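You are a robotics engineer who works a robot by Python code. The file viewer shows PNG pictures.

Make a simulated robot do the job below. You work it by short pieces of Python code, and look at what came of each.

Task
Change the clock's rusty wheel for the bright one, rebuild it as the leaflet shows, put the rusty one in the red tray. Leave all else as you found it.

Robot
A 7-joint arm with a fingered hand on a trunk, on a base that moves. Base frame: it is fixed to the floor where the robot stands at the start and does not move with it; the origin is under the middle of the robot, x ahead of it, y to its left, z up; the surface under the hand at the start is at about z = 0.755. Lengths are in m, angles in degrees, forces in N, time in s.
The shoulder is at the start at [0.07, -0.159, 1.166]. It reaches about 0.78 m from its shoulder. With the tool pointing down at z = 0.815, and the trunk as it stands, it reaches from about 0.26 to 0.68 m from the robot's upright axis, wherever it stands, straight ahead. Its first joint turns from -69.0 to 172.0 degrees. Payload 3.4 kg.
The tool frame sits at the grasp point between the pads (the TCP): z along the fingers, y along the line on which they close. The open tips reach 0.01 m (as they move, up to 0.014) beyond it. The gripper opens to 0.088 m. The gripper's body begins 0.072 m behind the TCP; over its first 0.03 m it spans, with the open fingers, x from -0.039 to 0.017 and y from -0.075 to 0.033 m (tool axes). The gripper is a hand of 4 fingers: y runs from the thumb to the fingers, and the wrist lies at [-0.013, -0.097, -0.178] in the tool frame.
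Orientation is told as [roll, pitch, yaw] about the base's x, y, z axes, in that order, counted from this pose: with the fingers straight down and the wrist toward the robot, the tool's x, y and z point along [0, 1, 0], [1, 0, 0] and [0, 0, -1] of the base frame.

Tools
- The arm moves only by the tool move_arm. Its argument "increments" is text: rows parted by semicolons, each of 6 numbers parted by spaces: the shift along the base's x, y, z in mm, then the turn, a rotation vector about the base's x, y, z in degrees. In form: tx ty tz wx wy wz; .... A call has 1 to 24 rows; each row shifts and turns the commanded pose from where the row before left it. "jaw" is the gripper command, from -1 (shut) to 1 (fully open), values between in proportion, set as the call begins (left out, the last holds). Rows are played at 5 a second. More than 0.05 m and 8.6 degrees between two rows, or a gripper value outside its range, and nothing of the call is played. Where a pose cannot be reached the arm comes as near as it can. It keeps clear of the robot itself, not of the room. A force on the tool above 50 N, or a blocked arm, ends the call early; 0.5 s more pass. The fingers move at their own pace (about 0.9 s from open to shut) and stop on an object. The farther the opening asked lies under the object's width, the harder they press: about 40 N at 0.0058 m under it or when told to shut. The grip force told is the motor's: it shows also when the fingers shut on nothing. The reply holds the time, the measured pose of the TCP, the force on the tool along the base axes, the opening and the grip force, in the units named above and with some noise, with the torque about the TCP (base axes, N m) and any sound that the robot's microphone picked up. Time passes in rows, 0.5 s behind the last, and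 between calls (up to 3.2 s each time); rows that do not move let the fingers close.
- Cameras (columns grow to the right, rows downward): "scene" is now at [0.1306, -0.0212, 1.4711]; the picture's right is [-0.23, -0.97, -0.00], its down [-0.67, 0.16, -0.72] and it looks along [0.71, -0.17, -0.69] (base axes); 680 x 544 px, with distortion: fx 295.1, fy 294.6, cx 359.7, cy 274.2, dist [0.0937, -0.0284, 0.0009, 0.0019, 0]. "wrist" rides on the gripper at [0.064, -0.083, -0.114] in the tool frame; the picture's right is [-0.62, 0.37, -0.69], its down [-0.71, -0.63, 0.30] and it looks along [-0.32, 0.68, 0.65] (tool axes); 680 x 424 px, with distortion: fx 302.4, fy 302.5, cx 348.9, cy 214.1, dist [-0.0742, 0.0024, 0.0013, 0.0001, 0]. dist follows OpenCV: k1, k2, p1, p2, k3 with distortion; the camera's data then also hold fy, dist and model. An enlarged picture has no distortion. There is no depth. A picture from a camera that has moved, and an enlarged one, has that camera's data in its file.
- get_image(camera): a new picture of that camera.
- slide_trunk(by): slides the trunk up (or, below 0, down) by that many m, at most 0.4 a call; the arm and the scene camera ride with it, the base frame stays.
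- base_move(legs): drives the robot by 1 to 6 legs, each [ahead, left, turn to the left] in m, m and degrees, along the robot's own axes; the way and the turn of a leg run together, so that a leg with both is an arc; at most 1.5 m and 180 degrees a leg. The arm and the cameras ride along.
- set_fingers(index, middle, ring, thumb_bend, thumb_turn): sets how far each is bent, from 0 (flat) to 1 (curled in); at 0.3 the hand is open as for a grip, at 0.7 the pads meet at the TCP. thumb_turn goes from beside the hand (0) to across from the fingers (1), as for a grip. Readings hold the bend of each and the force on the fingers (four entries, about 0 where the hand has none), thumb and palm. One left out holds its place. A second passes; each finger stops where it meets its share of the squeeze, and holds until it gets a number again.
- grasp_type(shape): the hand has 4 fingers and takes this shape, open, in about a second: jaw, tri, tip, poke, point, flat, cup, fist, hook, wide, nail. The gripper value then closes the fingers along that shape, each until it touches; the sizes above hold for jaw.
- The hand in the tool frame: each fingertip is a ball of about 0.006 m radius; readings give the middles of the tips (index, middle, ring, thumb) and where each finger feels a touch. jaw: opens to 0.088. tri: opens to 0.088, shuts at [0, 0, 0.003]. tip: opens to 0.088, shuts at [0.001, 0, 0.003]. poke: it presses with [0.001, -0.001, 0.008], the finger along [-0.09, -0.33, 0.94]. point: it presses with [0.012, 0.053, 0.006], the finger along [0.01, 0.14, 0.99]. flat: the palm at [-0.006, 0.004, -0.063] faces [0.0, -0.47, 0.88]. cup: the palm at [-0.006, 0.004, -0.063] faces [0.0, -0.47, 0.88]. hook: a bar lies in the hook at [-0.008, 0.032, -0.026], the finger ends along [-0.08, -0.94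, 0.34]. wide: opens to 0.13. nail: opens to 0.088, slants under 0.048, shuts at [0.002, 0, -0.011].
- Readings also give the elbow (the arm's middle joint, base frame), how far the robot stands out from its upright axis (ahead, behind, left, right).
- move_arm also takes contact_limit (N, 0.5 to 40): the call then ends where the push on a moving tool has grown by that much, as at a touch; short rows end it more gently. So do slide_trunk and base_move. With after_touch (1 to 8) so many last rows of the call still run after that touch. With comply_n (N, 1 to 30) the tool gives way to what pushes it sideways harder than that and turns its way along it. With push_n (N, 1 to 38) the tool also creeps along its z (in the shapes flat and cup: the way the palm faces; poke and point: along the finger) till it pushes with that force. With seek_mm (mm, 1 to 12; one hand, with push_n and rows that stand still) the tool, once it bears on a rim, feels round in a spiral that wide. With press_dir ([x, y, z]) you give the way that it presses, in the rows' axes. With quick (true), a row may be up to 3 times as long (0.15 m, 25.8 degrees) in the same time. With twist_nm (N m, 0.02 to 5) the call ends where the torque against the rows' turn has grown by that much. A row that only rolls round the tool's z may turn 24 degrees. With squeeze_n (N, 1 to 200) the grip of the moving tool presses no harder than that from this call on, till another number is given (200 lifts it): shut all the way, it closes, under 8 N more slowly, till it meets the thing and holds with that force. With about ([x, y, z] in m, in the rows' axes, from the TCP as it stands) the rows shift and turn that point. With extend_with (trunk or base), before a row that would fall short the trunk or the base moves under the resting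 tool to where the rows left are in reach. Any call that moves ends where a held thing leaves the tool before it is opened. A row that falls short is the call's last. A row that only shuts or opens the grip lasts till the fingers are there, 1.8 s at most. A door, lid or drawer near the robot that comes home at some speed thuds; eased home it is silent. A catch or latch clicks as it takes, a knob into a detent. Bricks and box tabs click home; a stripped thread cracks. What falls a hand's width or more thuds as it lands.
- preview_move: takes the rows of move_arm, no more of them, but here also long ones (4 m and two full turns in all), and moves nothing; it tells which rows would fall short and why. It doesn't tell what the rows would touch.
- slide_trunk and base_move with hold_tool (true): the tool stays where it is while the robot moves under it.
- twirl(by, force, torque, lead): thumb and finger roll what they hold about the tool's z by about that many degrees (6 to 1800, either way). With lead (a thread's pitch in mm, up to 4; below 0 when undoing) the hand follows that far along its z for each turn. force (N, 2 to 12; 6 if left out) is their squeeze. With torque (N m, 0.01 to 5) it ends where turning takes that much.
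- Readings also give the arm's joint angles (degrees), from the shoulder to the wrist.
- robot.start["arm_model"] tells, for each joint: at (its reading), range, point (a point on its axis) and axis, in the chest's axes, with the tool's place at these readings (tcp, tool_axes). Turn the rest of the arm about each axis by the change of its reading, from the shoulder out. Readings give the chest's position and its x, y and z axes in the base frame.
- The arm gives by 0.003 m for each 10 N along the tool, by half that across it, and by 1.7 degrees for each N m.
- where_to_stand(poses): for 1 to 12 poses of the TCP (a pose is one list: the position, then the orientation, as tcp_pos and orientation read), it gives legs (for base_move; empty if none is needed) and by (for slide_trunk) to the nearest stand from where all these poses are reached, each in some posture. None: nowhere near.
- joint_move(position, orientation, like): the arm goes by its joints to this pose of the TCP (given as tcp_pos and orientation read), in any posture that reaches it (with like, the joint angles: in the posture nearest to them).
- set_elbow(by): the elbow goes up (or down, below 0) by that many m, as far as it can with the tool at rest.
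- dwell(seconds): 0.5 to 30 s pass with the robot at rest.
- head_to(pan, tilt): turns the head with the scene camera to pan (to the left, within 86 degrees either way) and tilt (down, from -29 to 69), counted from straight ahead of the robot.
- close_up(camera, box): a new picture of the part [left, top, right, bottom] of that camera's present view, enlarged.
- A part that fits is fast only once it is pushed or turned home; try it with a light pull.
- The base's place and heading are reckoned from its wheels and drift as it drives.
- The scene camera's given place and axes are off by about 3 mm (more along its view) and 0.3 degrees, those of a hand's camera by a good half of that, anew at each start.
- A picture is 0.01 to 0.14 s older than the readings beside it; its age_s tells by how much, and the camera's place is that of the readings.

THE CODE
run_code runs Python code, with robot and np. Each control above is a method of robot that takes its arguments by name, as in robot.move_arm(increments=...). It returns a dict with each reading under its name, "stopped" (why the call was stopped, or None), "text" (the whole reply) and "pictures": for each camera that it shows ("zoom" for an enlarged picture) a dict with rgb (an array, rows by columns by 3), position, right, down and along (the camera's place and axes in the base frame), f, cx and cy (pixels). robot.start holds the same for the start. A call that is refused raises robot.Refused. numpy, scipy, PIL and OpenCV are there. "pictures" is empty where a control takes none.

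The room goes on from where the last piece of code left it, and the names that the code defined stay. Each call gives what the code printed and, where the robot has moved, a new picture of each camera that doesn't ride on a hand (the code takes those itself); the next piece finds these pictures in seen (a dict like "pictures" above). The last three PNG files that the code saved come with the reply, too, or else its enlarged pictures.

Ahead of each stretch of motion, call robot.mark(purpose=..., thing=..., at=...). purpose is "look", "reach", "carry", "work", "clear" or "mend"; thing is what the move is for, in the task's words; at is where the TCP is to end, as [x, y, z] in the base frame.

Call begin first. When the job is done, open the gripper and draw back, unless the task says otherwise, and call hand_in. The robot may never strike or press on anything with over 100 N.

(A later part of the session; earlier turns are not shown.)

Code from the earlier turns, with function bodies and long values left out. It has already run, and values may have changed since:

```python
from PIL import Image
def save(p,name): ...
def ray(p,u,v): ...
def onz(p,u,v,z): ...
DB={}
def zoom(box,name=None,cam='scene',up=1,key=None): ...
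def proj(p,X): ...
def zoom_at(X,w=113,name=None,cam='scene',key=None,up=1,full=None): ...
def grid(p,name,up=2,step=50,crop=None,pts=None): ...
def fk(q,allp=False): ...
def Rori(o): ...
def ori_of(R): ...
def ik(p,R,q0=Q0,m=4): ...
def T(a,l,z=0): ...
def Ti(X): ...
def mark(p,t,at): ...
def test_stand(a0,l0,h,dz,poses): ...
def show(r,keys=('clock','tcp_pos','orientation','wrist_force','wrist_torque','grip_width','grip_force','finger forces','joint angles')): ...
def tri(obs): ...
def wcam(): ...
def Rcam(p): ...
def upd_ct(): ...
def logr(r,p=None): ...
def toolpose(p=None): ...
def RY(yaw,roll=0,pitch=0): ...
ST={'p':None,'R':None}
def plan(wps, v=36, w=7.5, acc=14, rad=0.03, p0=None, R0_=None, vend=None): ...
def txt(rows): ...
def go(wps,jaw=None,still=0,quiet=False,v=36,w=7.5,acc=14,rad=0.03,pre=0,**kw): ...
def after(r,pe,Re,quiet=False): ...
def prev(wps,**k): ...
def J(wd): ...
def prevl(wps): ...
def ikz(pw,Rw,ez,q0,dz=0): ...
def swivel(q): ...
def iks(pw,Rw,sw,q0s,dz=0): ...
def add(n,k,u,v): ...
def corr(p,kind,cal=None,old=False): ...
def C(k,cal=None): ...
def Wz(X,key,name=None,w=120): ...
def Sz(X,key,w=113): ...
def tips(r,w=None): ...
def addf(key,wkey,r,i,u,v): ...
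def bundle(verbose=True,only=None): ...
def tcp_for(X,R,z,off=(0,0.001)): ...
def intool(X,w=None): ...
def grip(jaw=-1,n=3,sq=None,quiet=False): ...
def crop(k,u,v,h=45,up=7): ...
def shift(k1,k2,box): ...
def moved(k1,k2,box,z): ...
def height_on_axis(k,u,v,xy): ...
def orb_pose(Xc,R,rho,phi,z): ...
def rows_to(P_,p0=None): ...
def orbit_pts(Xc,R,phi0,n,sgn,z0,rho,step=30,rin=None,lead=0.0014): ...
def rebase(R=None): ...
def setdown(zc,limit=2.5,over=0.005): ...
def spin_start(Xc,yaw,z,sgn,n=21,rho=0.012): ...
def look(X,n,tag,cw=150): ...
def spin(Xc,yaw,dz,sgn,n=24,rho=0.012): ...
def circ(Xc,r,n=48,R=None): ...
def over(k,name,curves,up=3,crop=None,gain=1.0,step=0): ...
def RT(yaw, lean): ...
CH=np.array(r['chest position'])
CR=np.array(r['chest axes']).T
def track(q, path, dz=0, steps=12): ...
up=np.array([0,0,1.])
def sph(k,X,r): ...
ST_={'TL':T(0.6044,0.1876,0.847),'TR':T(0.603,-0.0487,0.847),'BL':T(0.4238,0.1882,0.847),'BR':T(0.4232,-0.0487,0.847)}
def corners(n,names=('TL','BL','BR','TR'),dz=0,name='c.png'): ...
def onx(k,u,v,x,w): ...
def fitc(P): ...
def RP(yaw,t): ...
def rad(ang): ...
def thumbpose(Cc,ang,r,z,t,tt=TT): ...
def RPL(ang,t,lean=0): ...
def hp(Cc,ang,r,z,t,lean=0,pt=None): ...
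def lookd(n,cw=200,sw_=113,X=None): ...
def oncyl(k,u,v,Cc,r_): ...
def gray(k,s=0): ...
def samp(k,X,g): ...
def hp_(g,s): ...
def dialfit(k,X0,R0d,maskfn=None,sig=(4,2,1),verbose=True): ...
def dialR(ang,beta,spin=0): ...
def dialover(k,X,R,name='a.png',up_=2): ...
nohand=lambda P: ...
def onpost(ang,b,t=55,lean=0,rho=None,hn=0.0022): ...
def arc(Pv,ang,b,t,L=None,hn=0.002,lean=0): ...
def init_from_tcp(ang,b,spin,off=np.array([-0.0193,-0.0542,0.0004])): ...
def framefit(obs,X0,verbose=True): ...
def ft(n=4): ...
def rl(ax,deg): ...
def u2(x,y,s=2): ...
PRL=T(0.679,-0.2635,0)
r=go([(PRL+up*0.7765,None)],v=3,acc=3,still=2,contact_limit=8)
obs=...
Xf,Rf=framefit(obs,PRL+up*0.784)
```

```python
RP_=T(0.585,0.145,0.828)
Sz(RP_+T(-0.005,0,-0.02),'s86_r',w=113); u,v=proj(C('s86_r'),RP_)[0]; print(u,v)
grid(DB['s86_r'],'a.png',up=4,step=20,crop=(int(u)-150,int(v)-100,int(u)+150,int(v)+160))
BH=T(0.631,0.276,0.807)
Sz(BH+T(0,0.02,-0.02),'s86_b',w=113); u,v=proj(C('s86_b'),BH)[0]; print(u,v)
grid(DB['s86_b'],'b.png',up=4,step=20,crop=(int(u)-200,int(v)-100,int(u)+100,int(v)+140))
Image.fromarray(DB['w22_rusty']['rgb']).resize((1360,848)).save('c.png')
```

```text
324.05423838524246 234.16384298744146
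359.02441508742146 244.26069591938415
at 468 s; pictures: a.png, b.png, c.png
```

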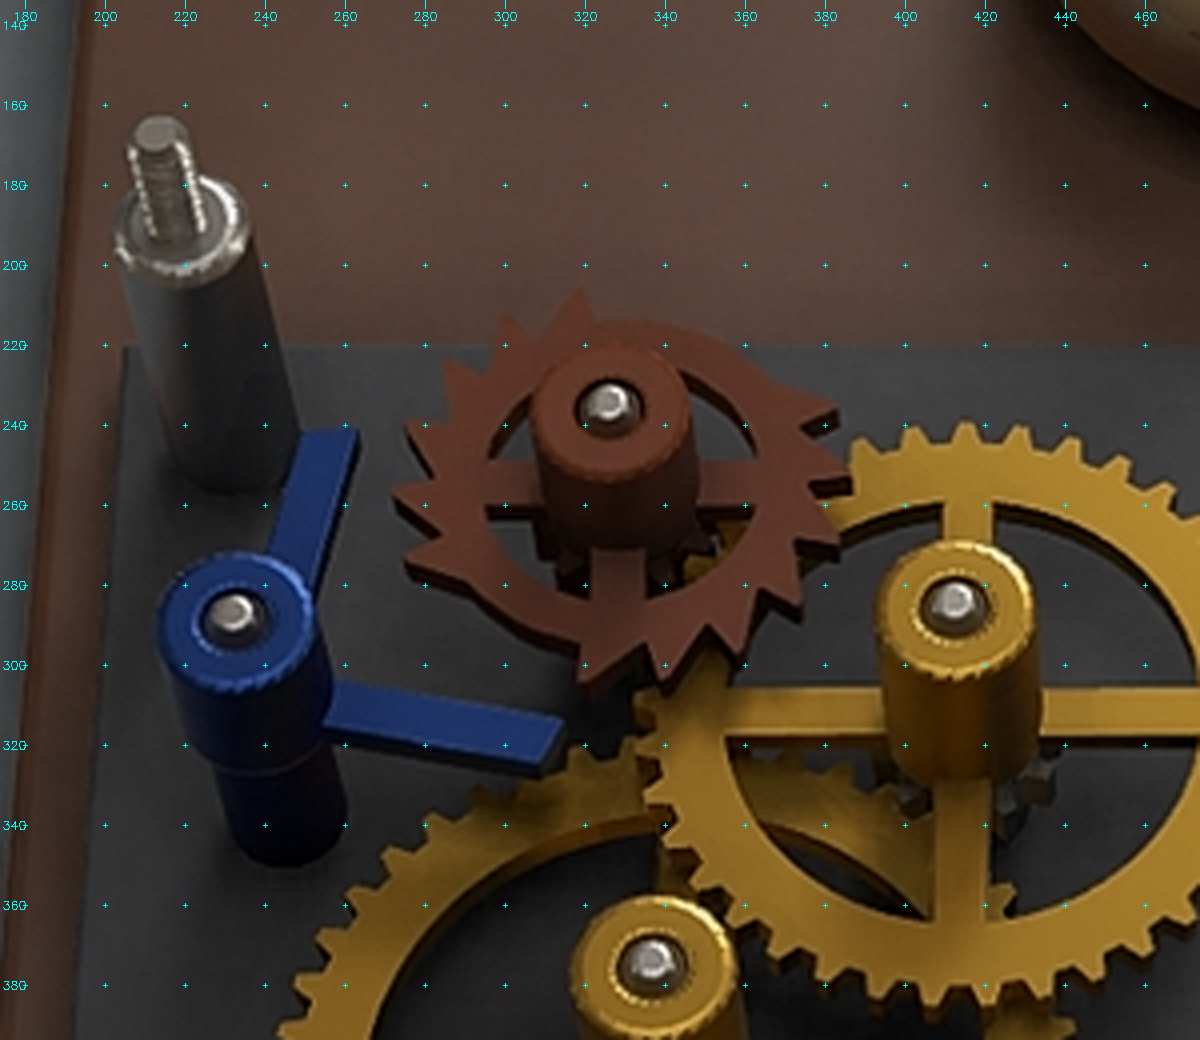

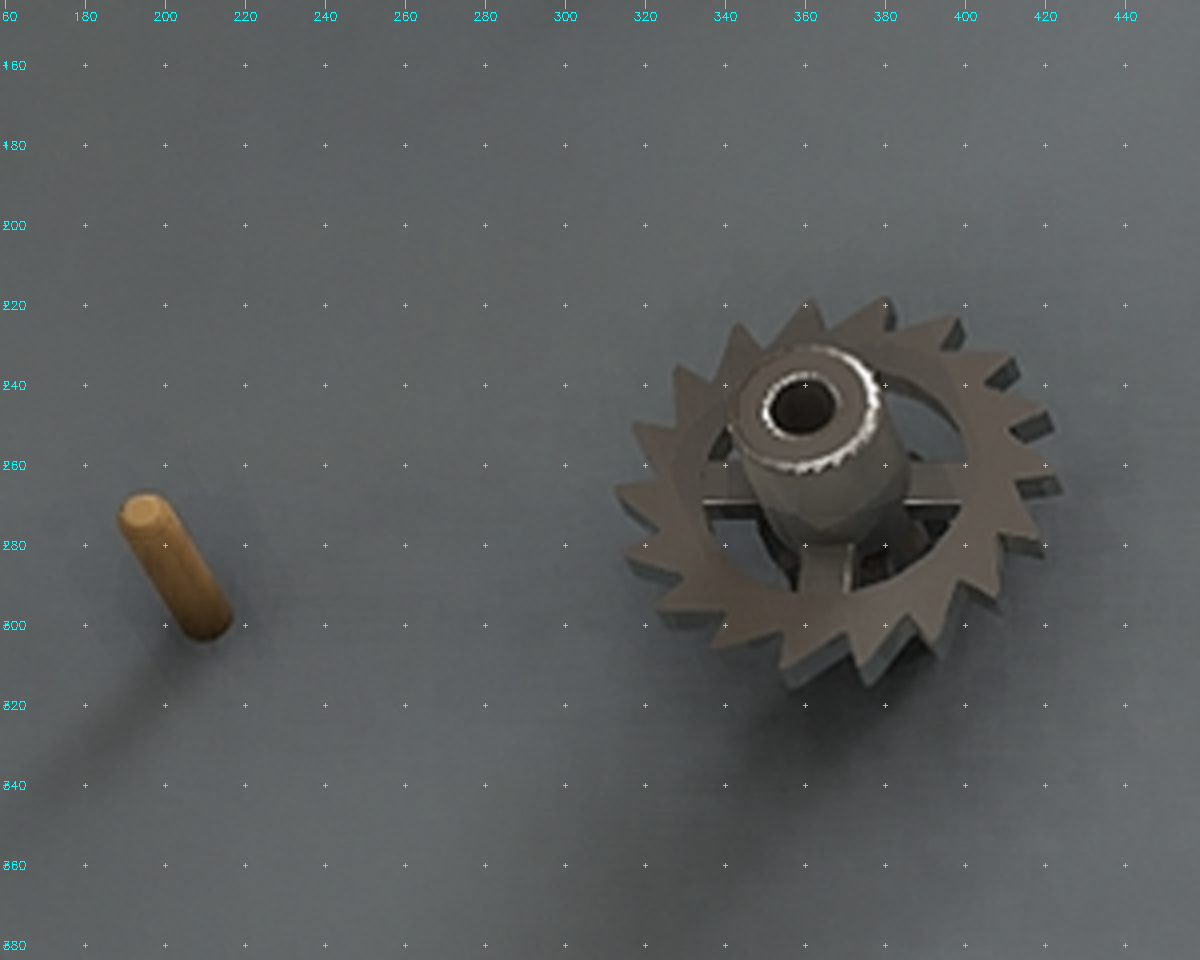

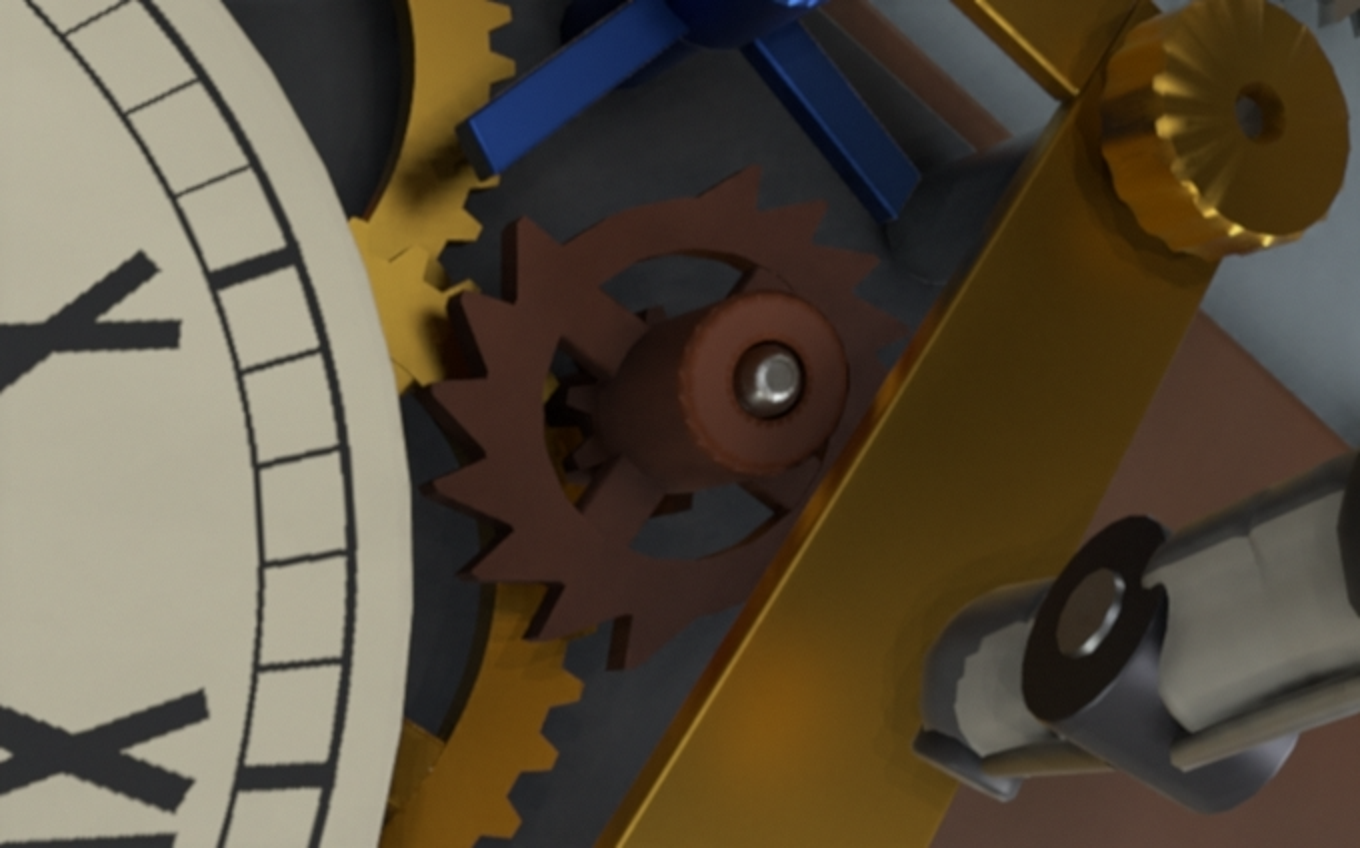

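```python
r=ST['last']; print(CH, r['chest position'], CR.round(3))
CH=np.array(r['chest position']); CR=np.array(r['chest axes']).T
q=np.array(r['joint angles']); pp,RR=fk(q); print(Ti(CH+CR@pp)*1000, swivel(q))
seeds=[np.array(s,float) for s in ([103,43,12,108,-111,57,0],[88.4,45.7,58.2,121.5,-144.3,-36.1,56.9],[74,46,68,38,-32,-49,-77],[120,20,-20,90,-90,50,20],[100,10,40,70,30,40,-90])]
P6=T(0.632,0.352,0)
for yaw in (0,15,-15):
  print('yaw',yaw)
  for nm,X in (('rusty',T(.585,.145,.823)),('rustyUp',T(.585,.145,.885)),('bright',T(.631,.276,.805)),('p6',T(.632,.352,.805))):
    for sw in (30,50,70):
        o=[]
        for s in seeds[:2]:
            qq,e,el=iks(X,RY(yaw),sw,[s]); o.append((qq.round(0).astype(int).tolist(),round(e,1)))
        print('  ',nm,sw,o)
```

```text
[0.1234 0.0616 1.1692] [0.1256, 0.0592, 1.1666] [[ 0.982  0.189 -0.   ]
 [-0.189  0.982 -0.002]
 [-0.     0.002  1.   ]]
[ 679.63180199 -261.81650737  780.04515484] 61.77616023077295
yaw 0
   rusty 30 [([112, -8, 33, 102, 54, 44, -46], np.float64(0.0)), ([112, -8, 33, 102, -126, -44, 134], np.float64(0.0))]
   rusty 50 [([102, 4, 45, 102, 49, 56, -59], np.float64(0.0)), ([102, 4, 45, 102, -131, -56, 121], np.float64(0.0))]
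   rusty 70 [([90, 14, 59, 102, 42, 66, -71], np.float64(0.0)), ([90, 14, 59, 102, -138, -66, 109], np.float64(0.0))]
   rustyUp 30 [([122, -4, 37, 108, 63, 44, -54], np.float64(0.0)), ([122, -4, 37, 108, -117, -44, 126], np.float64(0.0))]
   rustyUp 50 [([111, 8, 49, 108, 57, 57, -64], np.float64(0.0)), ([111, 8, 49, 108, -123, -57, 116], np.float64(0.0))]
   rustyUp 70 [([97, 17, 64, 108, 49, 70, -75], np.float64(0.0)), ([97, 17, 64, 108, -131, -70, 105], np.float64(0.0))]
   bright 30 [([93, -22, 43, 61, 71, 49, -76], np.float64(1.1)), ([93, -22, 43, 61, -109, -49, 104], np.float64(1.1))]
   bright 50 [([91, -21, 46, 61, 68, 51, -77], np.float64(0.0)), ([91, -21, 46, 61, -112, -51, 103], np.float64(0.0))]
   bright 70 [([82, -14, 61, 61, 54, 60, -83], np.float64(0.0)), ([82, -14, 61, 61, -126, -60, 97], np.float64(0.0))]
   p6 30 [([71, -22, 73, 47, 43, 60, -91], np.float64(21.5)), ([71, -22, 73, 47, -137, -60, 89], np.float64(21.5))]
   p6 50 [([69, -22, 77, 46, 40, 61, -93], np.float64(20.5)), ([69, -22, 77, 46, -140, -61, 87], np.float64(20.5))]
   p6 70 [([67, -22, 80, 45, 36, 62, -95], np.float64(19.7)), ([67, -22, 80, 45, -144, -62, 85], np.float64(19.7))]
yaw 15
   rusty 30 [([113, -4, 31, 104, 41, 36, -51], np.float64(0.0)), ([113, -4, 31, 104, -140, -36, 129], np.float64(0.0))]
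   rusty 50 [([103, 8, 44, 104, 41, 46, -68], np.float64(0.0)), ([103, 8, 44, 104, -139, -46, 112], np.float64(0.0))]
   rusty 70 [([90, 18, 59, 104, 38, 56, -84], np.float64(0.0)), ([90, 18, 59, 104, -142, -56, 96], np.float64(0.0))]
   rustyUp 30 [([123, -1, 35, 109, 51, 35, -60], np.float64(0.0)), ([123, -1, 35, 109, -129, -35, 120], np.float64(0.0))]
   rustyUp 50 [([112, 12, 48, 109, 51, 47, -75], np.float64(0.0)), ([112, 12, 48, 109, -129, -47, 105], np.float64(0.0))]
   rustyUp 70 [([97, 21, 63, 109, 47, 59, -88], np.float64(0.0)), ([97, 21, 63, 109, -133, -59, 92], np.float64(0.0))]
   bright 30 [([98, -22, 36, 66, 72, 34, -82], np.float64(0.3)), ([98, -22, 36, 66, -108, -34, 98], np.float64(0.3))]
   bright 50 [([92, -16, 46, 66, 64, 41, -86], np.float64(0.0)), ([92, -16, 46, 66, -116, -42, 94], np.float64(0.0))]
   bright 70 [([83, -9, 61, 66, 52, 50, -94], np.float64(0.0)), ([83, -9, 61, 66, -128, -51, 86], np.float64(0.0))]
   p6 30 [([76, -22, 65, 47, 53, 49, -102], np.float64(11.4)), ([76, -22, 65, 47, -127, -49, 78], np.float64(11.4))]
   p6 50 [([74, -22, 69, 45, 50, 51, -105], np.float64(9.8)), ([74, -22, 69, 45, -130, -51, 76], np.float64(9.8))]
   p6 70 [([71, -22, 74, 44, 46, 53, -107], np.float64(8.2)), ([71, -22, 74, 44, -134, -53, 73], np.float64(8.2))]
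yaw -15
   rusty 30 [([111, -12, 34, 98, 67, 50, -42], np.float64(0.0)), ([111, -12, 34, 98, -113, -50, 138], np.float64(0.0))]
   rusty 50 [([102, 0, 46, 98, 58, 63, -50], np.float64(0.0)), ([102, 0, 46, 98, -122, -63, 130], np.float64(0.0))]
   rusty 70 [([89, 9, 60, 98, -132, -75, 120], np.float64(0.0)), ([89, 9, 60, 98, -132, -75, 120], np.float64(0.0))]
   rustyUp 30 [([121, -8, 39, 104, 74, 51, -49], np.float64(0.0)), ([121, -8, 39, 104, -106, -51, 131], np.float64(0.0))]
   rustyUp 50 [([110, 3, 51, 104, 65, 66, -55], np.float64(0.0)), ([110, 3, 51, 104, -115, -66, 125], np.float64(0.0))]
   rustyUp 70 [([96, 12, 65, 104, 54, 79, -63], np.float64(0.0)), ([96, 12, 65, 104, -126, -79, 117], np.float64(0.0))]
   bright 30 [([85, -22, 52, 54, 67, 63, -71], np.float64(3.4)), ([85, -22, 52, 54, -113, -63, 109], np.float64(3.4))]
   bright 50 [([84, -22, 54, 53, 65, 64, -73], np.float64(1.5)), ([84, -22, 54, 53, -115, -64, 107], np.float64(1.5))]
   bright 70 [([80, -21, 60, 52, 59, 68, -75], np.float64(0.0)), ([80, -21, 60, 52, -121, -68, 105], np.float64(0.0))]
   p6 30 [([69, -22, 78, 47, 38, 68, -80], np.float64(35.1)), ([69, -22, 78, 47, -142, -68, 100], np.float64(35.1))]
   p6 50 [([67, -22, 81, 47, 35, 69, -82], np.float64(34.5)), ([67, -22, 81, 47, -145, -69, 98], np.float64(34.5))]
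   p6 70 [([65, -22, 84, 47, 32, 70, -83], np.float64(34.1)), ([65, -22, 84, 47, -148, -70, 97], np.float64(34.1))]
at 468 s; pictures: none, as the robot has not moved
```

```python
FREL=dict(p=ST['p'].copy(),R=ST['R'].copy(),tp=toolpose(ST['w']))
RW=T(0.585,0.145,0.827); YW=15; RWH=RY(YW)
pa=tcp_for(RW,RWH,0.852,off=(-0.001,0.0005))
wps2=[(T(0.66,-0.22,0.885),None),(T(0.59,0.12,0.89),RWH),(pa,RWH)]
print(prevl([(ST['p']+up*0.05,None)]+wps2+[(pa-up*0.03,None)]))
mark('clear','frame',ST['p']+up*0.05)
r=grip(J(0.046),3); print(r.get('touch'))
```

```text
every row is in reach
table pose [ 679.2 -261.6  779.5] err [0.2 1.9 3. ] rot err [-0.09 -0.49 -0.04]
clock: 469.9 | wrist_force: [-0.2, 0.2, 4.1] | wrist_torque: [0.03, -0.13, 0.0] | grip_width: 0.0503 | grip_force: 0.0 | finger forces: [0.1, 4.0, 0.1, 0.0, 0.0, 0.1] | joint angles: [73.6, 45.9, 69.2, 37.9, -32.0, -49.3, -77.9] | stopped: None
   > mean force: [-0.41, -0.57, 1.9]
   > touch: [-, [-0.011, 0.0368, 0.0097], -, -]
   > joints allow a turn about the tool's z of: [30.0, 0.0]
   tips [[0.0073, 0.0282, 0.0036], [-0.0069, 0.0368, 0.0039], [-0.0205, -0.0056, -0.0481], [-0.0005, -0.0298, 0.0018]]
[None, [-0.011, 0.0368, 0.0097], None, None]
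at 470 s; pictures: scene
```

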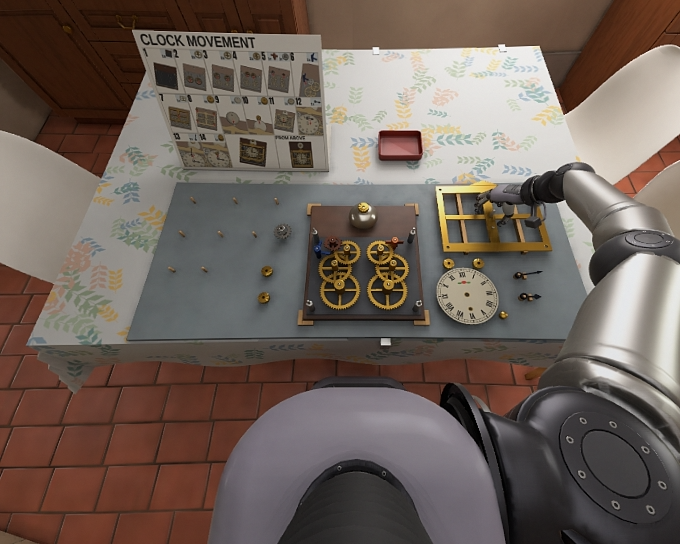

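```python
p=ST['p']; yy=ST['R'][:,1]
r=go([(p+yy*0.004+up*0.012,None),(p+yy*0.004+up*0.055,None)],v=16,acc=6,rad=0.004,quiet=True)
print(r['stopped'],r['finger forces'])
mark('reach','rusty wheel',tcp_for(RW,RWH,0.823))
r=go(wps2,jaw=J(0.032),still=1,v=40,acc=16); print(r['fingertips'])
look(RW,87,'r',cw=170)
```

```text
None [0.1, 0.0, 0.0, 0.1, 0.0, 0.0]
table pose [583.3 147.1 854.1] err [-1.   1.3  2.1] rot err [ 0.23 -0.08  0.27]
clock: 475.9 | wrist_force: [-0.1, 0.6, 0.4] | wrist_torque: [-0.01, 0.01, 0.02] | grip_width: 0.0332 | grip_force: 0.0 | finger forces: [0.0, 0.0, 0.2, 0.1, 0.0, 0.0] | joint angles: [94.4, 19.3, 60.1, 106.7, -137.4, -57.0, 95.0] | stopped: None
   > joints allow a turn about the tool's z of: [130.0, -40.0]
[[0.0066, 0.0224, 0.0031], [-0.0086, 0.0218, 0.0028], [-0.0205, -0.0056, -0.0481], [-0.0004, -0.0228, 0.0019]]
at 476 s; pictures: scene, a.png, b.png
```

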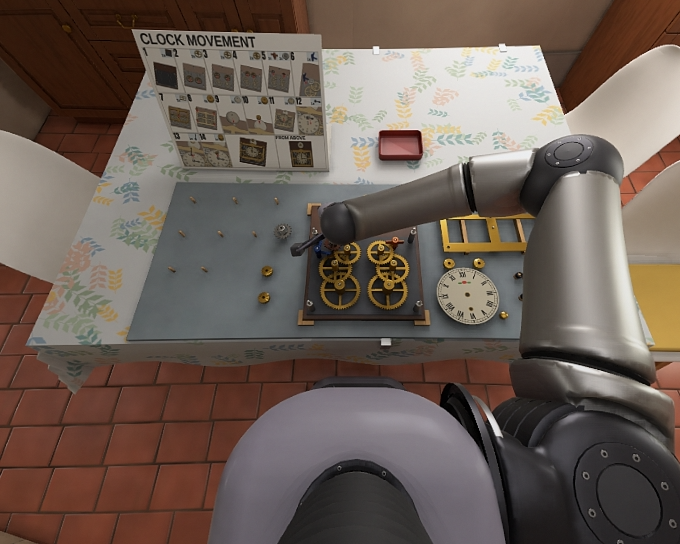

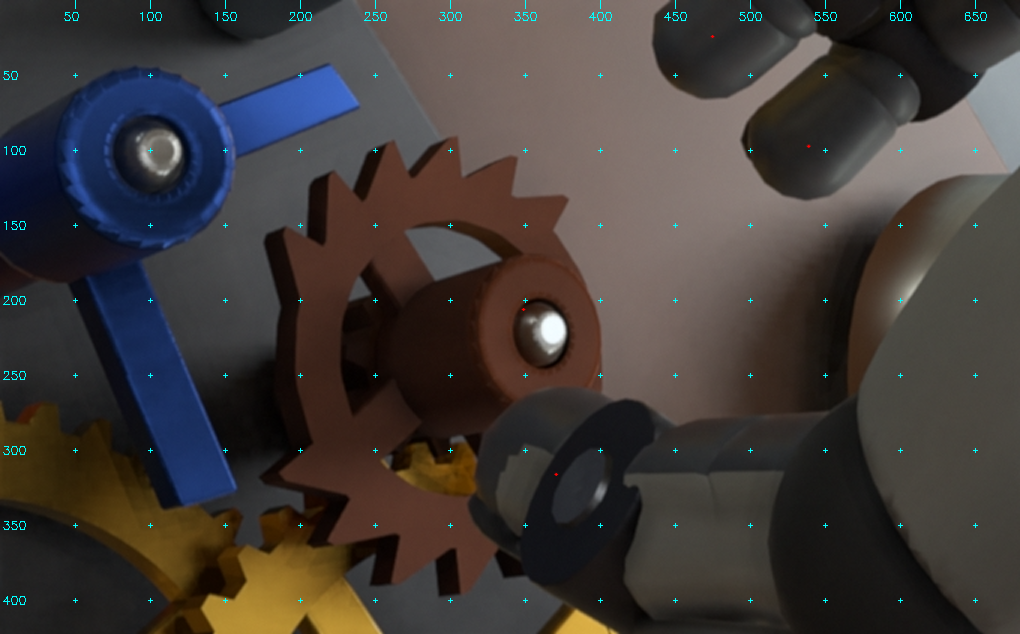

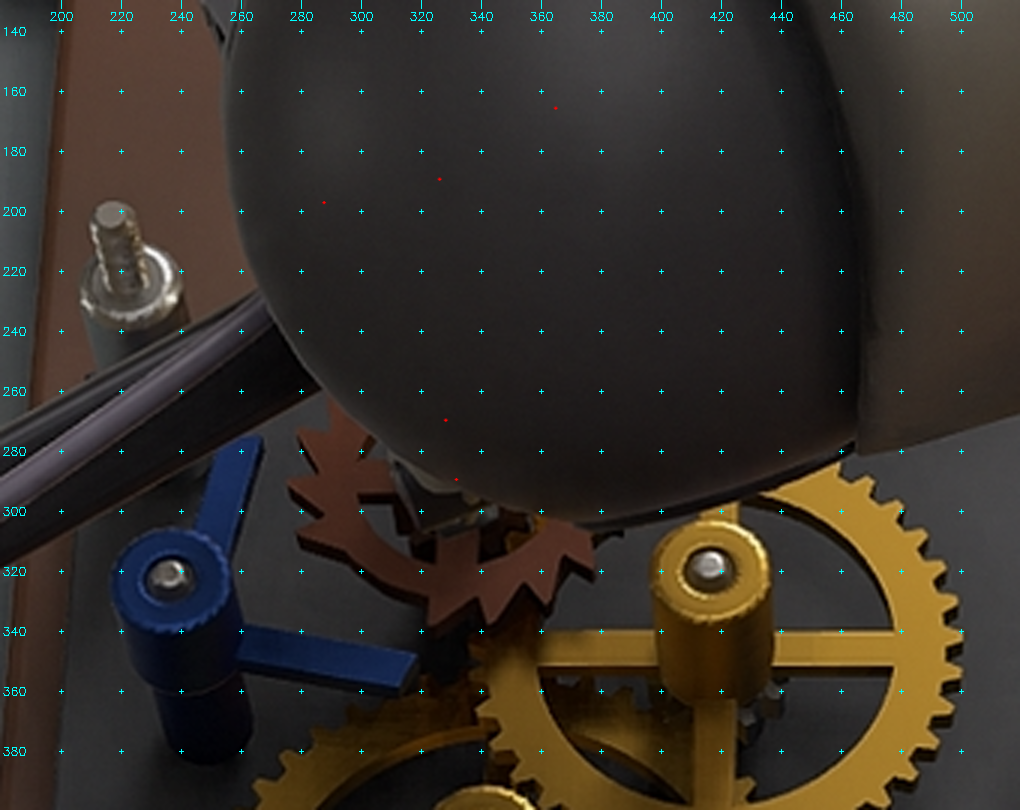

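```python
def uu(x,y,s,o=(0,0)): return tuple(u2(x,y,s)+np.array(o))
sp=uu(610,401,4,(174,134)); sh=uu(611,410,4,(174,134))
wp=uu(552,331,1.5); wh=uu(540,332,1.5)
for nm,a,b,c in (('pin',sp,wp,uu(777,378,2)),('hub',sh,wh,uu(768,381,2))):
    X,e=tri([(C('s86_r'),*a),(C('w87_r'),*b)]); print(nm,(Ti(X)*1000).round(1),e)
    X,e=tri([(C('w22_rusty'),*c),(C('w87_r'),*b)]); print(nm,'ww',(Ti(X)*1000).round(1),e)
for z in (0.825,0.827,0.829): print(z,(Ti(onz(C('w87_r'),*wh,z))*1000).round(1))
# anchor pin
X,e=tri([(C('s87_r'),*uu(170,573,3,(180,130))),(C('w87_r'),*uu(160,151,1.5))]); print('anchor pin',(Ti(X)*1000).round(1),e)
```

```text
pin [581.6 143.5 833.9] [np.float64(0.04), np.float64(0.04)]
pin ww [583.1 142.9 832. ] [np.float64(0.14), np.float64(0.14)]
hub [581.8 143.6 831.9] [np.float64(0.01), np.float64(0.01)]
hub ww [583.3 143.1 830. ] [np.float64(0.13), np.float64(0.13)]
0.825 [586.7 141.4 825. ]
0.827 [585.2 142.1 827. ]
0.829 [583.8 142.7 829. ]
anchor pin [557.  178.6 835.9] [np.float64(0.06), np.float64(0.06)]
at 476 s; pictures: none, as the robot has not moved
```

```python
s_obs=np.array(uu(158,133,4,(174,134))); s_pred=proj(C('s86_r'),ST_['TL'])[0]; print(s_obs-s_pred, Ti(ST_['TL']))
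d=s_pred-s_obs
for nm,a,b in (('pin',sp,wp),('hub',sh,wh)):
    X,e=tri([(C('s86_r'),*(np.array(a)+d)),(C('w87_r'),*b)]); print(nm,(Ti(X)*1000).round(1),e)
Wz(ST_['TL'],'w87_st',w=113); grid(DB['w87_st'],'a.png',up=1.5,pts=proj(C('w87_st'),ST_['TL']))
teeth=[(268,244),(313,178),(368,153),(428,137),(516,157),(569,199),(277,476),(328,542),(390,584),(460,594)]
teeth=[(287,227),(334,171),(395,141),(458,137),(517,157),(569,199),(278,476),(328,542),(391,584),(460,594)]
for z in (0.812,0.815,0.818):
    P_=np.array([onz(C('w87_r'),*uu(*t,1.5),z) for t in teeth]); c,rr=fitc(P_); print(z,(Ti(np.r_[c,z])*1000).round(1),round(rr*1000,2),(np.linalg.norm(P_[:,:2]-c,axis=1)*1000-rr*1000).round(2))
```

```text
[0.66319523 0.73740323] [0.6044 0.1876 0.847 ]
pin [581.4 143.7 834.4] [np.float64(0.2), np.float64(0.2)]
hub [581.6 143.8 832.4] [np.float64(0.18), np.float64(0.18)]
0.812 [585.7 141.5 812. ] 23.63 [-0.07  0.   -0.1  -0.04  0.04  0.1   0.22 -0.04  0.   -0.13]
0.815 [583.8 142.4 815. ] 23.18 [-0.07  0.   -0.1  -0.04  0.04  0.1   0.22 -0.04  0.   -0.12]
0.818 [581.8 143.3 818. ] 22.73 [-0.06  0.   -0.09 -0.04  0.04  0.1   0.21 -0.04  0.   -0.12]
at 476 s; pictures: a.png
```

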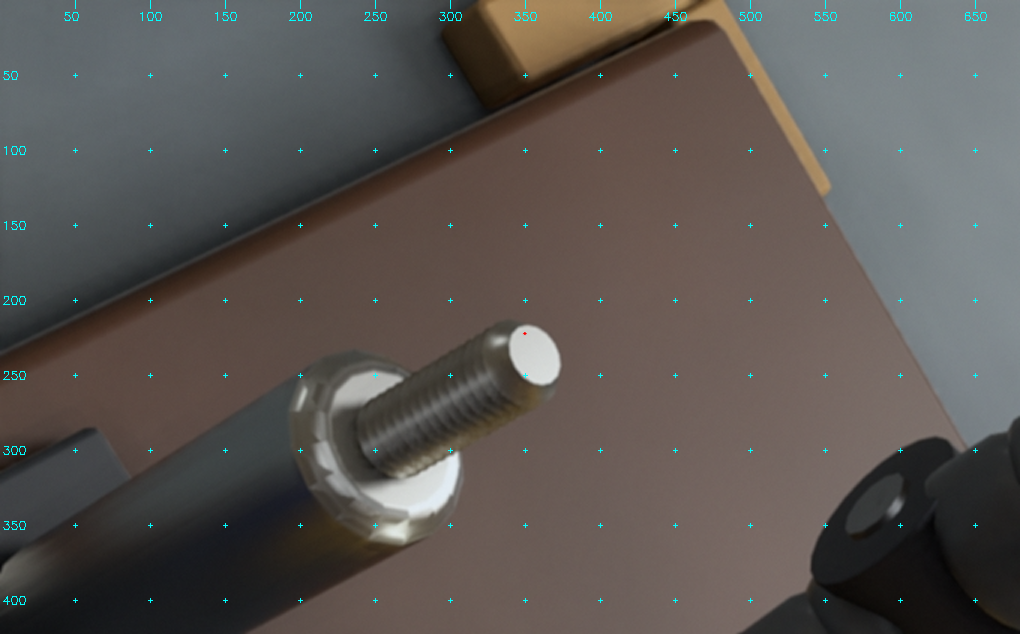

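```python
Xs,e=tri([(C('s86_r'),*s_obs),(C('w87_st'),*uu(535,355,1.5))]); print('stud',(Ti(Xs)*1000).round(1),e)
Xh,e=tri([(C('s86_r'),*sh),(C('w87_r'),*wh)]); print('hub-stud',(Ti(Xh-Xs)*1000).round(1))
print('stud on 847 by wrist',(Ti(onz(C('w87_st'),*uu(535,355,1.5),0.847))*1000).round(1))
# pillar top centre (831.2) and stud top must be on one vertical: gives the wrist view's own height
for dz in (-0.004,-0.002,0,0.002,0.004):
    a=onz(C('w87_st'),*uu(535,355,1.5),0.847+dz); print(dz,(Ti(a)*1000).round(1), 'hub if 830+dz',(Ti(onz(C('w87_r'),*wh,0.830+dz))*1000).round(1))
```

```text
stud [602.1 186.5 849.6] [np.float64(0.45), np.float64(0.45)]
hub-stud [-20.3 -42.8 -17.7]
stud on 847 by wrist [604.2 186.1 847. ]
-0.004 [608.1 186.  843. ] hub if 830+dz [585.9 141.7 826. ]
-0.002 [606.2 186.  845. ] hub if 830+dz [584.5 142.4 828. ]
0 [604.2 186.1 847. ] hub if 830+dz [583.1 143.  830. ]
0.002 [602.2 186.1 849. ] hub if 830+dz [581.7 143.7 832. ]
0.004 [600.3 186.2 851. ] hub if 830+dz [580.3 144.3 834. ]
at 476 s; pictures: none, as the robot has not moved
```

```python
RW=T(0.5832,0.143,0.830)
pg_=tcp_for(RW,RWH,0.8265,off=(-0.001,0.0005))-T(-0.001,0.0013,0.0015)
r=go([(pg_+up*0.012,None),(pg_,None)],v=6,acc=4,still=1,contact_limit=3,rad=0.005); print(r['fingertips'],r.get('touch'))
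look(RW,88,'r',cw=150)
```

```text
table pose [584.5 142.9 826.1] err [1.  0.4 1.1] rot err [ 0.3  -0.04  0.15]
clock: 477.8 | wrist_force: [-0.1, -0.4, -0.1] | wrist_torque: [0.01, -0.04, -0.01] | grip_width: 0.0332 | grip_force: 0.0 | finger forces: [0.1, 0.1, 0.0, 0.1, 0.1, 0.0] | joint angles: [91.1, 18.8, 58.2, 104.4, -141.6, -55.4, 96.9] | stopped: None
   > joints allow a turn about the tool's z of: [140.0, -160.0]
[[0.0066, 0.0224, 0.0031], [-0.0086, 0.0218, 0.0028], [-0.0205, -0.0056, -0.0481], [-0.0004, -0.0228, 0.0019]] None
at 478 s; pictures: scene, a.png, b.png
```

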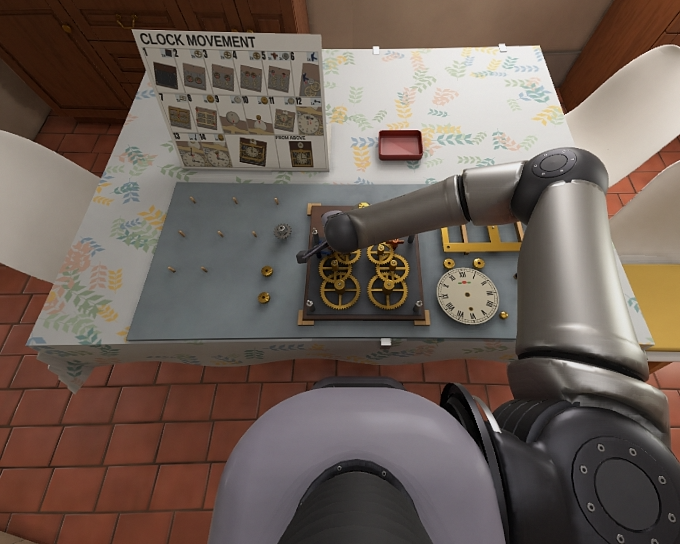

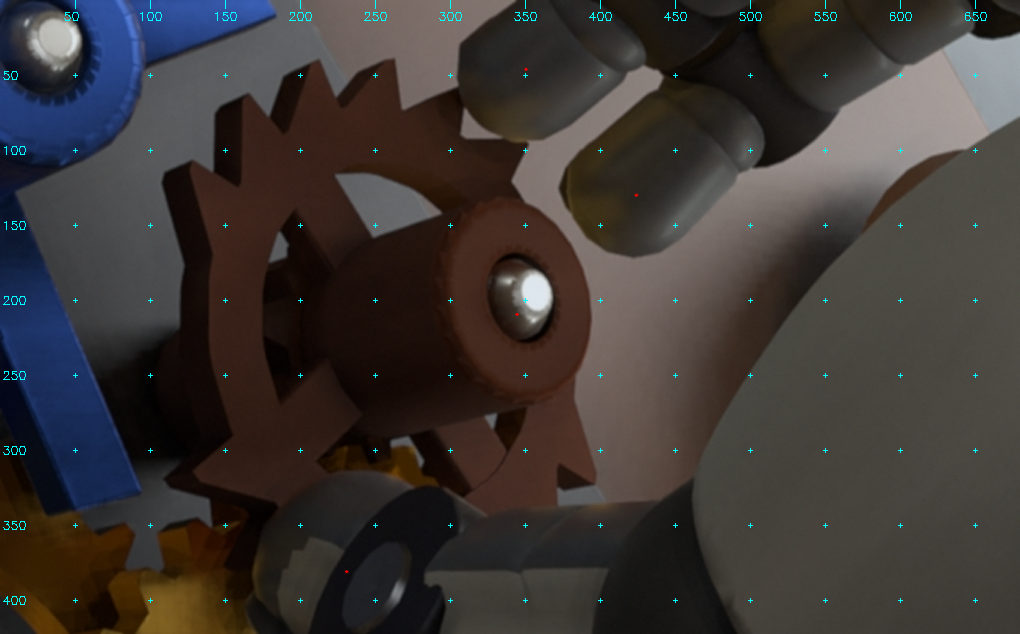

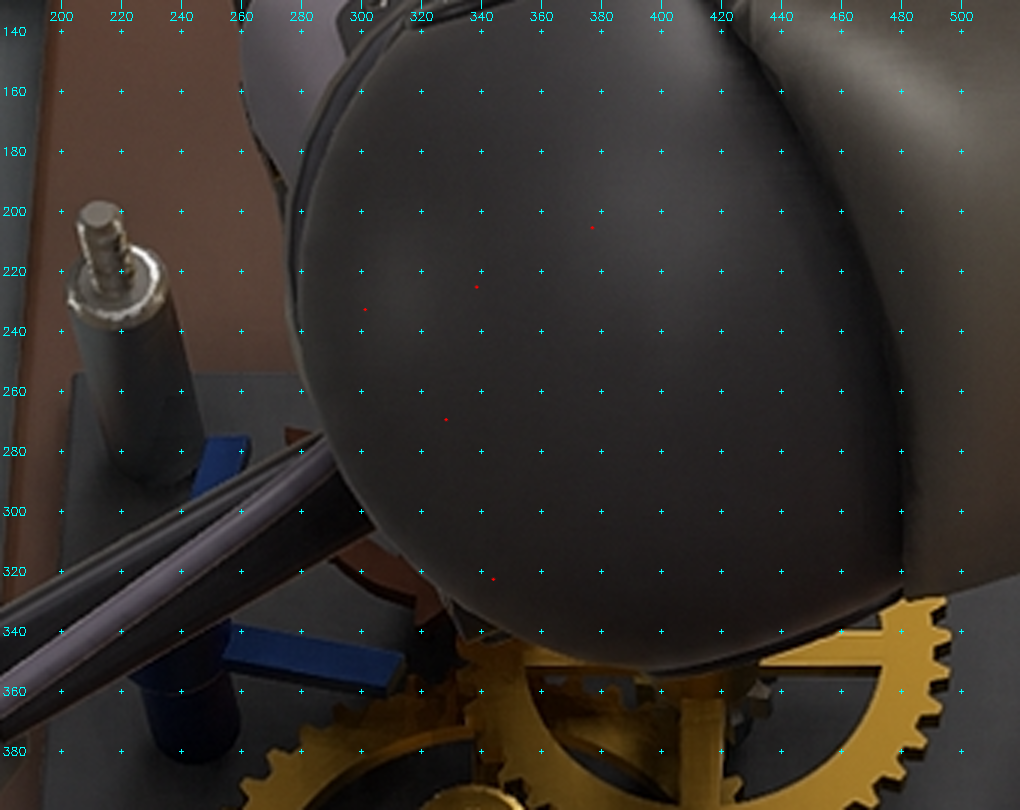

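```python
wh2=uu(521,298,1.5); wp2=uu(537,291,1.5)
X,e=tri([(C('w87_r'),*wh),(C('w88_r'),*wh2)]); print((Ti(X)*1000).round(1),e)
X,e=tri([(C('w22_rusty'),*uu(768,381,2)),(C('w88_r'),*wh2)]); print((Ti(X)*1000).round(1),e)
X,e=tri([(C('s86_r'),*sh),(C('w88_r'),*wh2)]); print((Ti(X)*1000).round(1),e)
for z in (0.828,0.830,0.832): X=onz(C('w88_r'),*wh2,z); print(z,(Ti(X)*1000).round(1),intool(X))
teeth=[(191,161),(248,95),(319,60),(394,60),(528,143),(193,472),(597,477)]
for z in (0.814,0.816,0.818):
    P_=np.array([onz(C('w88_r'),*uu(*t,1.5),z) for t in teeth]); c,rr=fitc(P_); print(z,(Ti(np.r_[c,z])*1000).round(1),round(rr*1000,2),(np.linalg.norm(P_[:,:2]-c,axis=1)*1000-rr*1000).round(2))
```

```text
[578.3 145.7 836.9] [np.float64(0.43), np.float64(0.43)]
[583.8 143.5 830. ] [np.float64(0.5), np.float64(0.5)]
[582.7 144.  831.3] [np.float64(0.5), np.float64(0.5)]
0.828 [586.2 142.9 828. ] [-0.42  1.61 -1.94]
0.83 [584.4 143.6 830. ] [ 0.76  0.09 -3.93]
0.832 [582.6 144.4 832. ] [ 1.93 -1.43 -5.93]
0.814 [586.  142.9 814. ] 23.34 [ 0.15 -0.03 -0.03 -0.09  0.06 -0.06  0.01]
0.816 [584.4 143.5 816. ] 22.98 [ 0.14 -0.03 -0.03 -0.09  0.06 -0.06  0.01]
0.818 [582.8 144.2 818. ] 22.61 [ 0.14 -0.03 -0.03 -0.09  0.06 -0.06  0.01]
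at 478 s; pictures: none, as the robot has not moved
```

```python
r=go([(ST['p']+RWH[:,0]*0.0014,None)],v=3,acc=3,still=4,jaw=-1,squeeze_n=4); print(r['fingertips'],r.get('touch'))
look(RW,89,'r',cw=150)
```

```text
table pose [583.7 144.9 826.1] err [0.6 1.  1.1] rot err [ 0.29 -0.01  0.15]
clock: 479.3 | wrist_force: [1.5, 0.8, 0.3] | wrist_torque: [0.0, 0.0, -0.01] | grip_width: 0.0074 | grip_force: 4.6 | finger forces: [1.6, 0.8, 0.0, 0.0, 1.0, 0.0] | joint angles: [91.1, 18.5, 58.3, 104.3, -141.5, -55.5, 96.9] | stopped: None
   > mean force: [0.25, 0.18, 0.06]
   > touch: [[0.0034, 0.0026, 0.0045], [-0.0064, 0.0041, 0.0029], -, [-0.001, -0.0079, 0.0028]]
   > joints allow a turn about the tool's z of: [140.0, -150.0]
[[0.0072, 0.007, 0.0038], [-0.007, 0.0107, 0.0028], [-0.0205, -0.0056, -0.0481], [0.0004, -0.0142, 0.003]] [[0.0034, 0.0026, 0.0045], [-0.0064, 0.0041, 0.0029], None, [-0.001, -0.0079, 0.0028]]
at 479 s; pictures: scene, a.png, b.png
```

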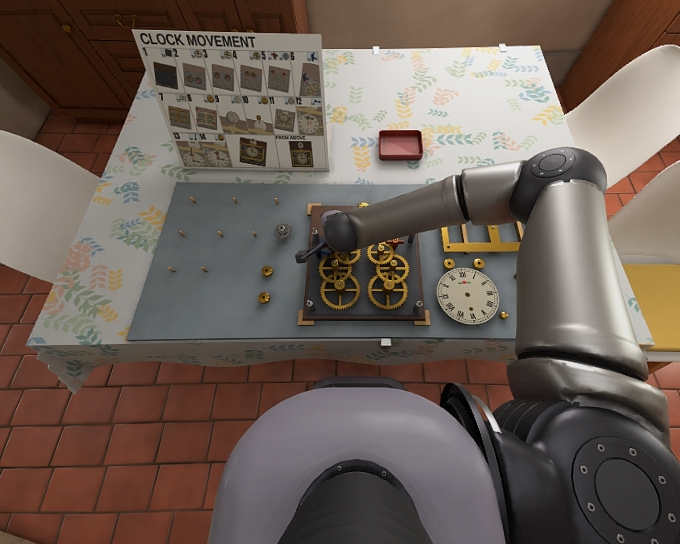

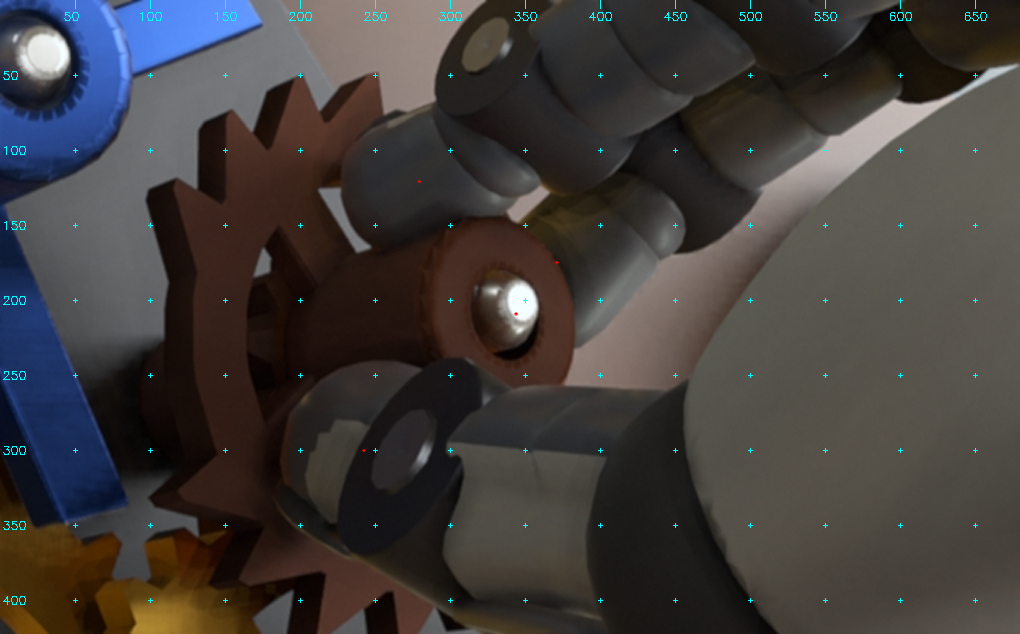

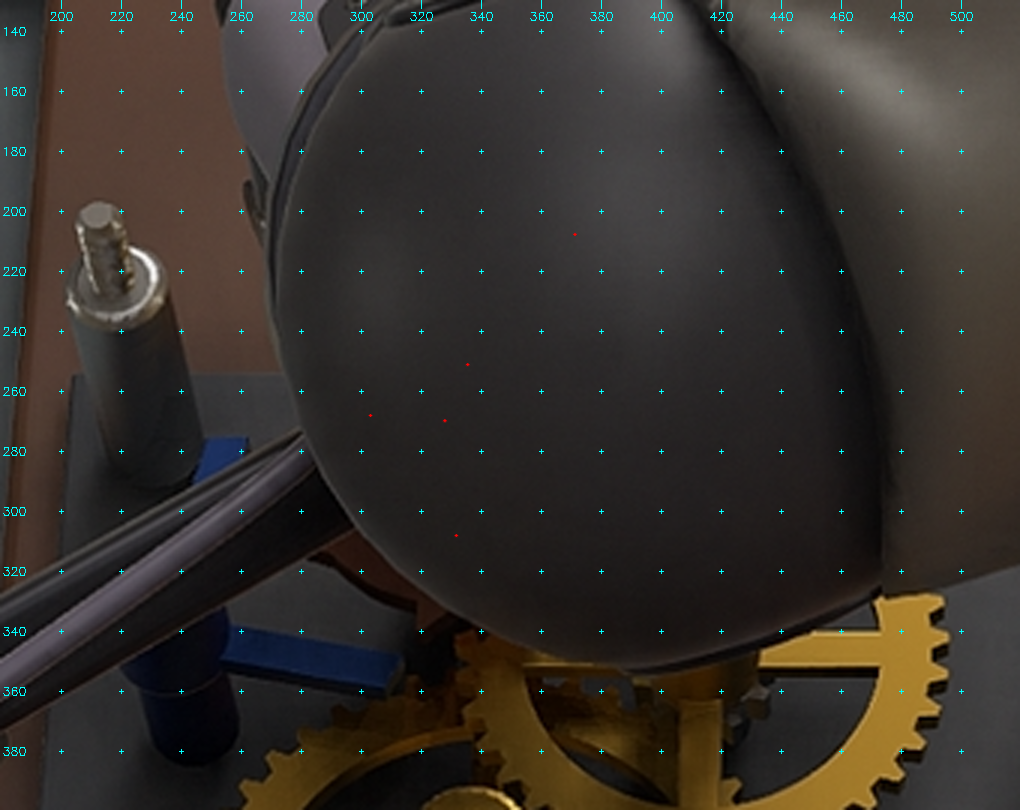

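```python
mark('carry','rusty wheel',T(0.632,0.352,0.806))
p=ST['p']+RWH[:,1]*0.0008
r=go([(p+up*0.002,None),(p+up*0.016,None)],v=3.5,acc=2,still=2,contact_limit=3,rad=0.001); print(r['fingertips'],r.get('touch'))
look(RW+up*0.005,90,'r',cw=170)
```

```text
table pose [583.8 145.8 841.1] err [-0.   1.7  0.1] rot err [ 0.32 -0.22  0.18]
clock: 481.4 | wrist_force: [-0.7, 0.8, -0.6] | wrist_torque: [-0.02, -0.02, 0.0] | grip_width: 0.0066 | grip_force: 4.0 | finger forces: [2.6, 2.2, 0.0, 0.0, 3.4, 0.0] | joint angles: [93.3, 19.1, 59.0, 105.9, -139.2, -56.1, 96.0] | stopped: None
   > mean force: [0.85, 0.31, -0.71]
   > touch: [[0.0038, 0.0026, 0.004], [-0.0062, 0.005, 0.0025], -, [-0.0007, -0.0077, 0.0025]]
   > joints allow a turn about the tool's z of: [130.0, -150.0]
[[0.0073, 0.0061, 0.0033], [-0.0065, 0.0089, 0.0031], [-0.0207, -0.0055, -0.0525], [0.0003, -0.0123, 0.0017]] [[0.0038, 0.0026, 0.004], [-0.0062, 0.005, 0.0025], None, [-0.0007, -0.0077, 0.0025]]
at 481 s; pictures: scene, a.png, b.png
```

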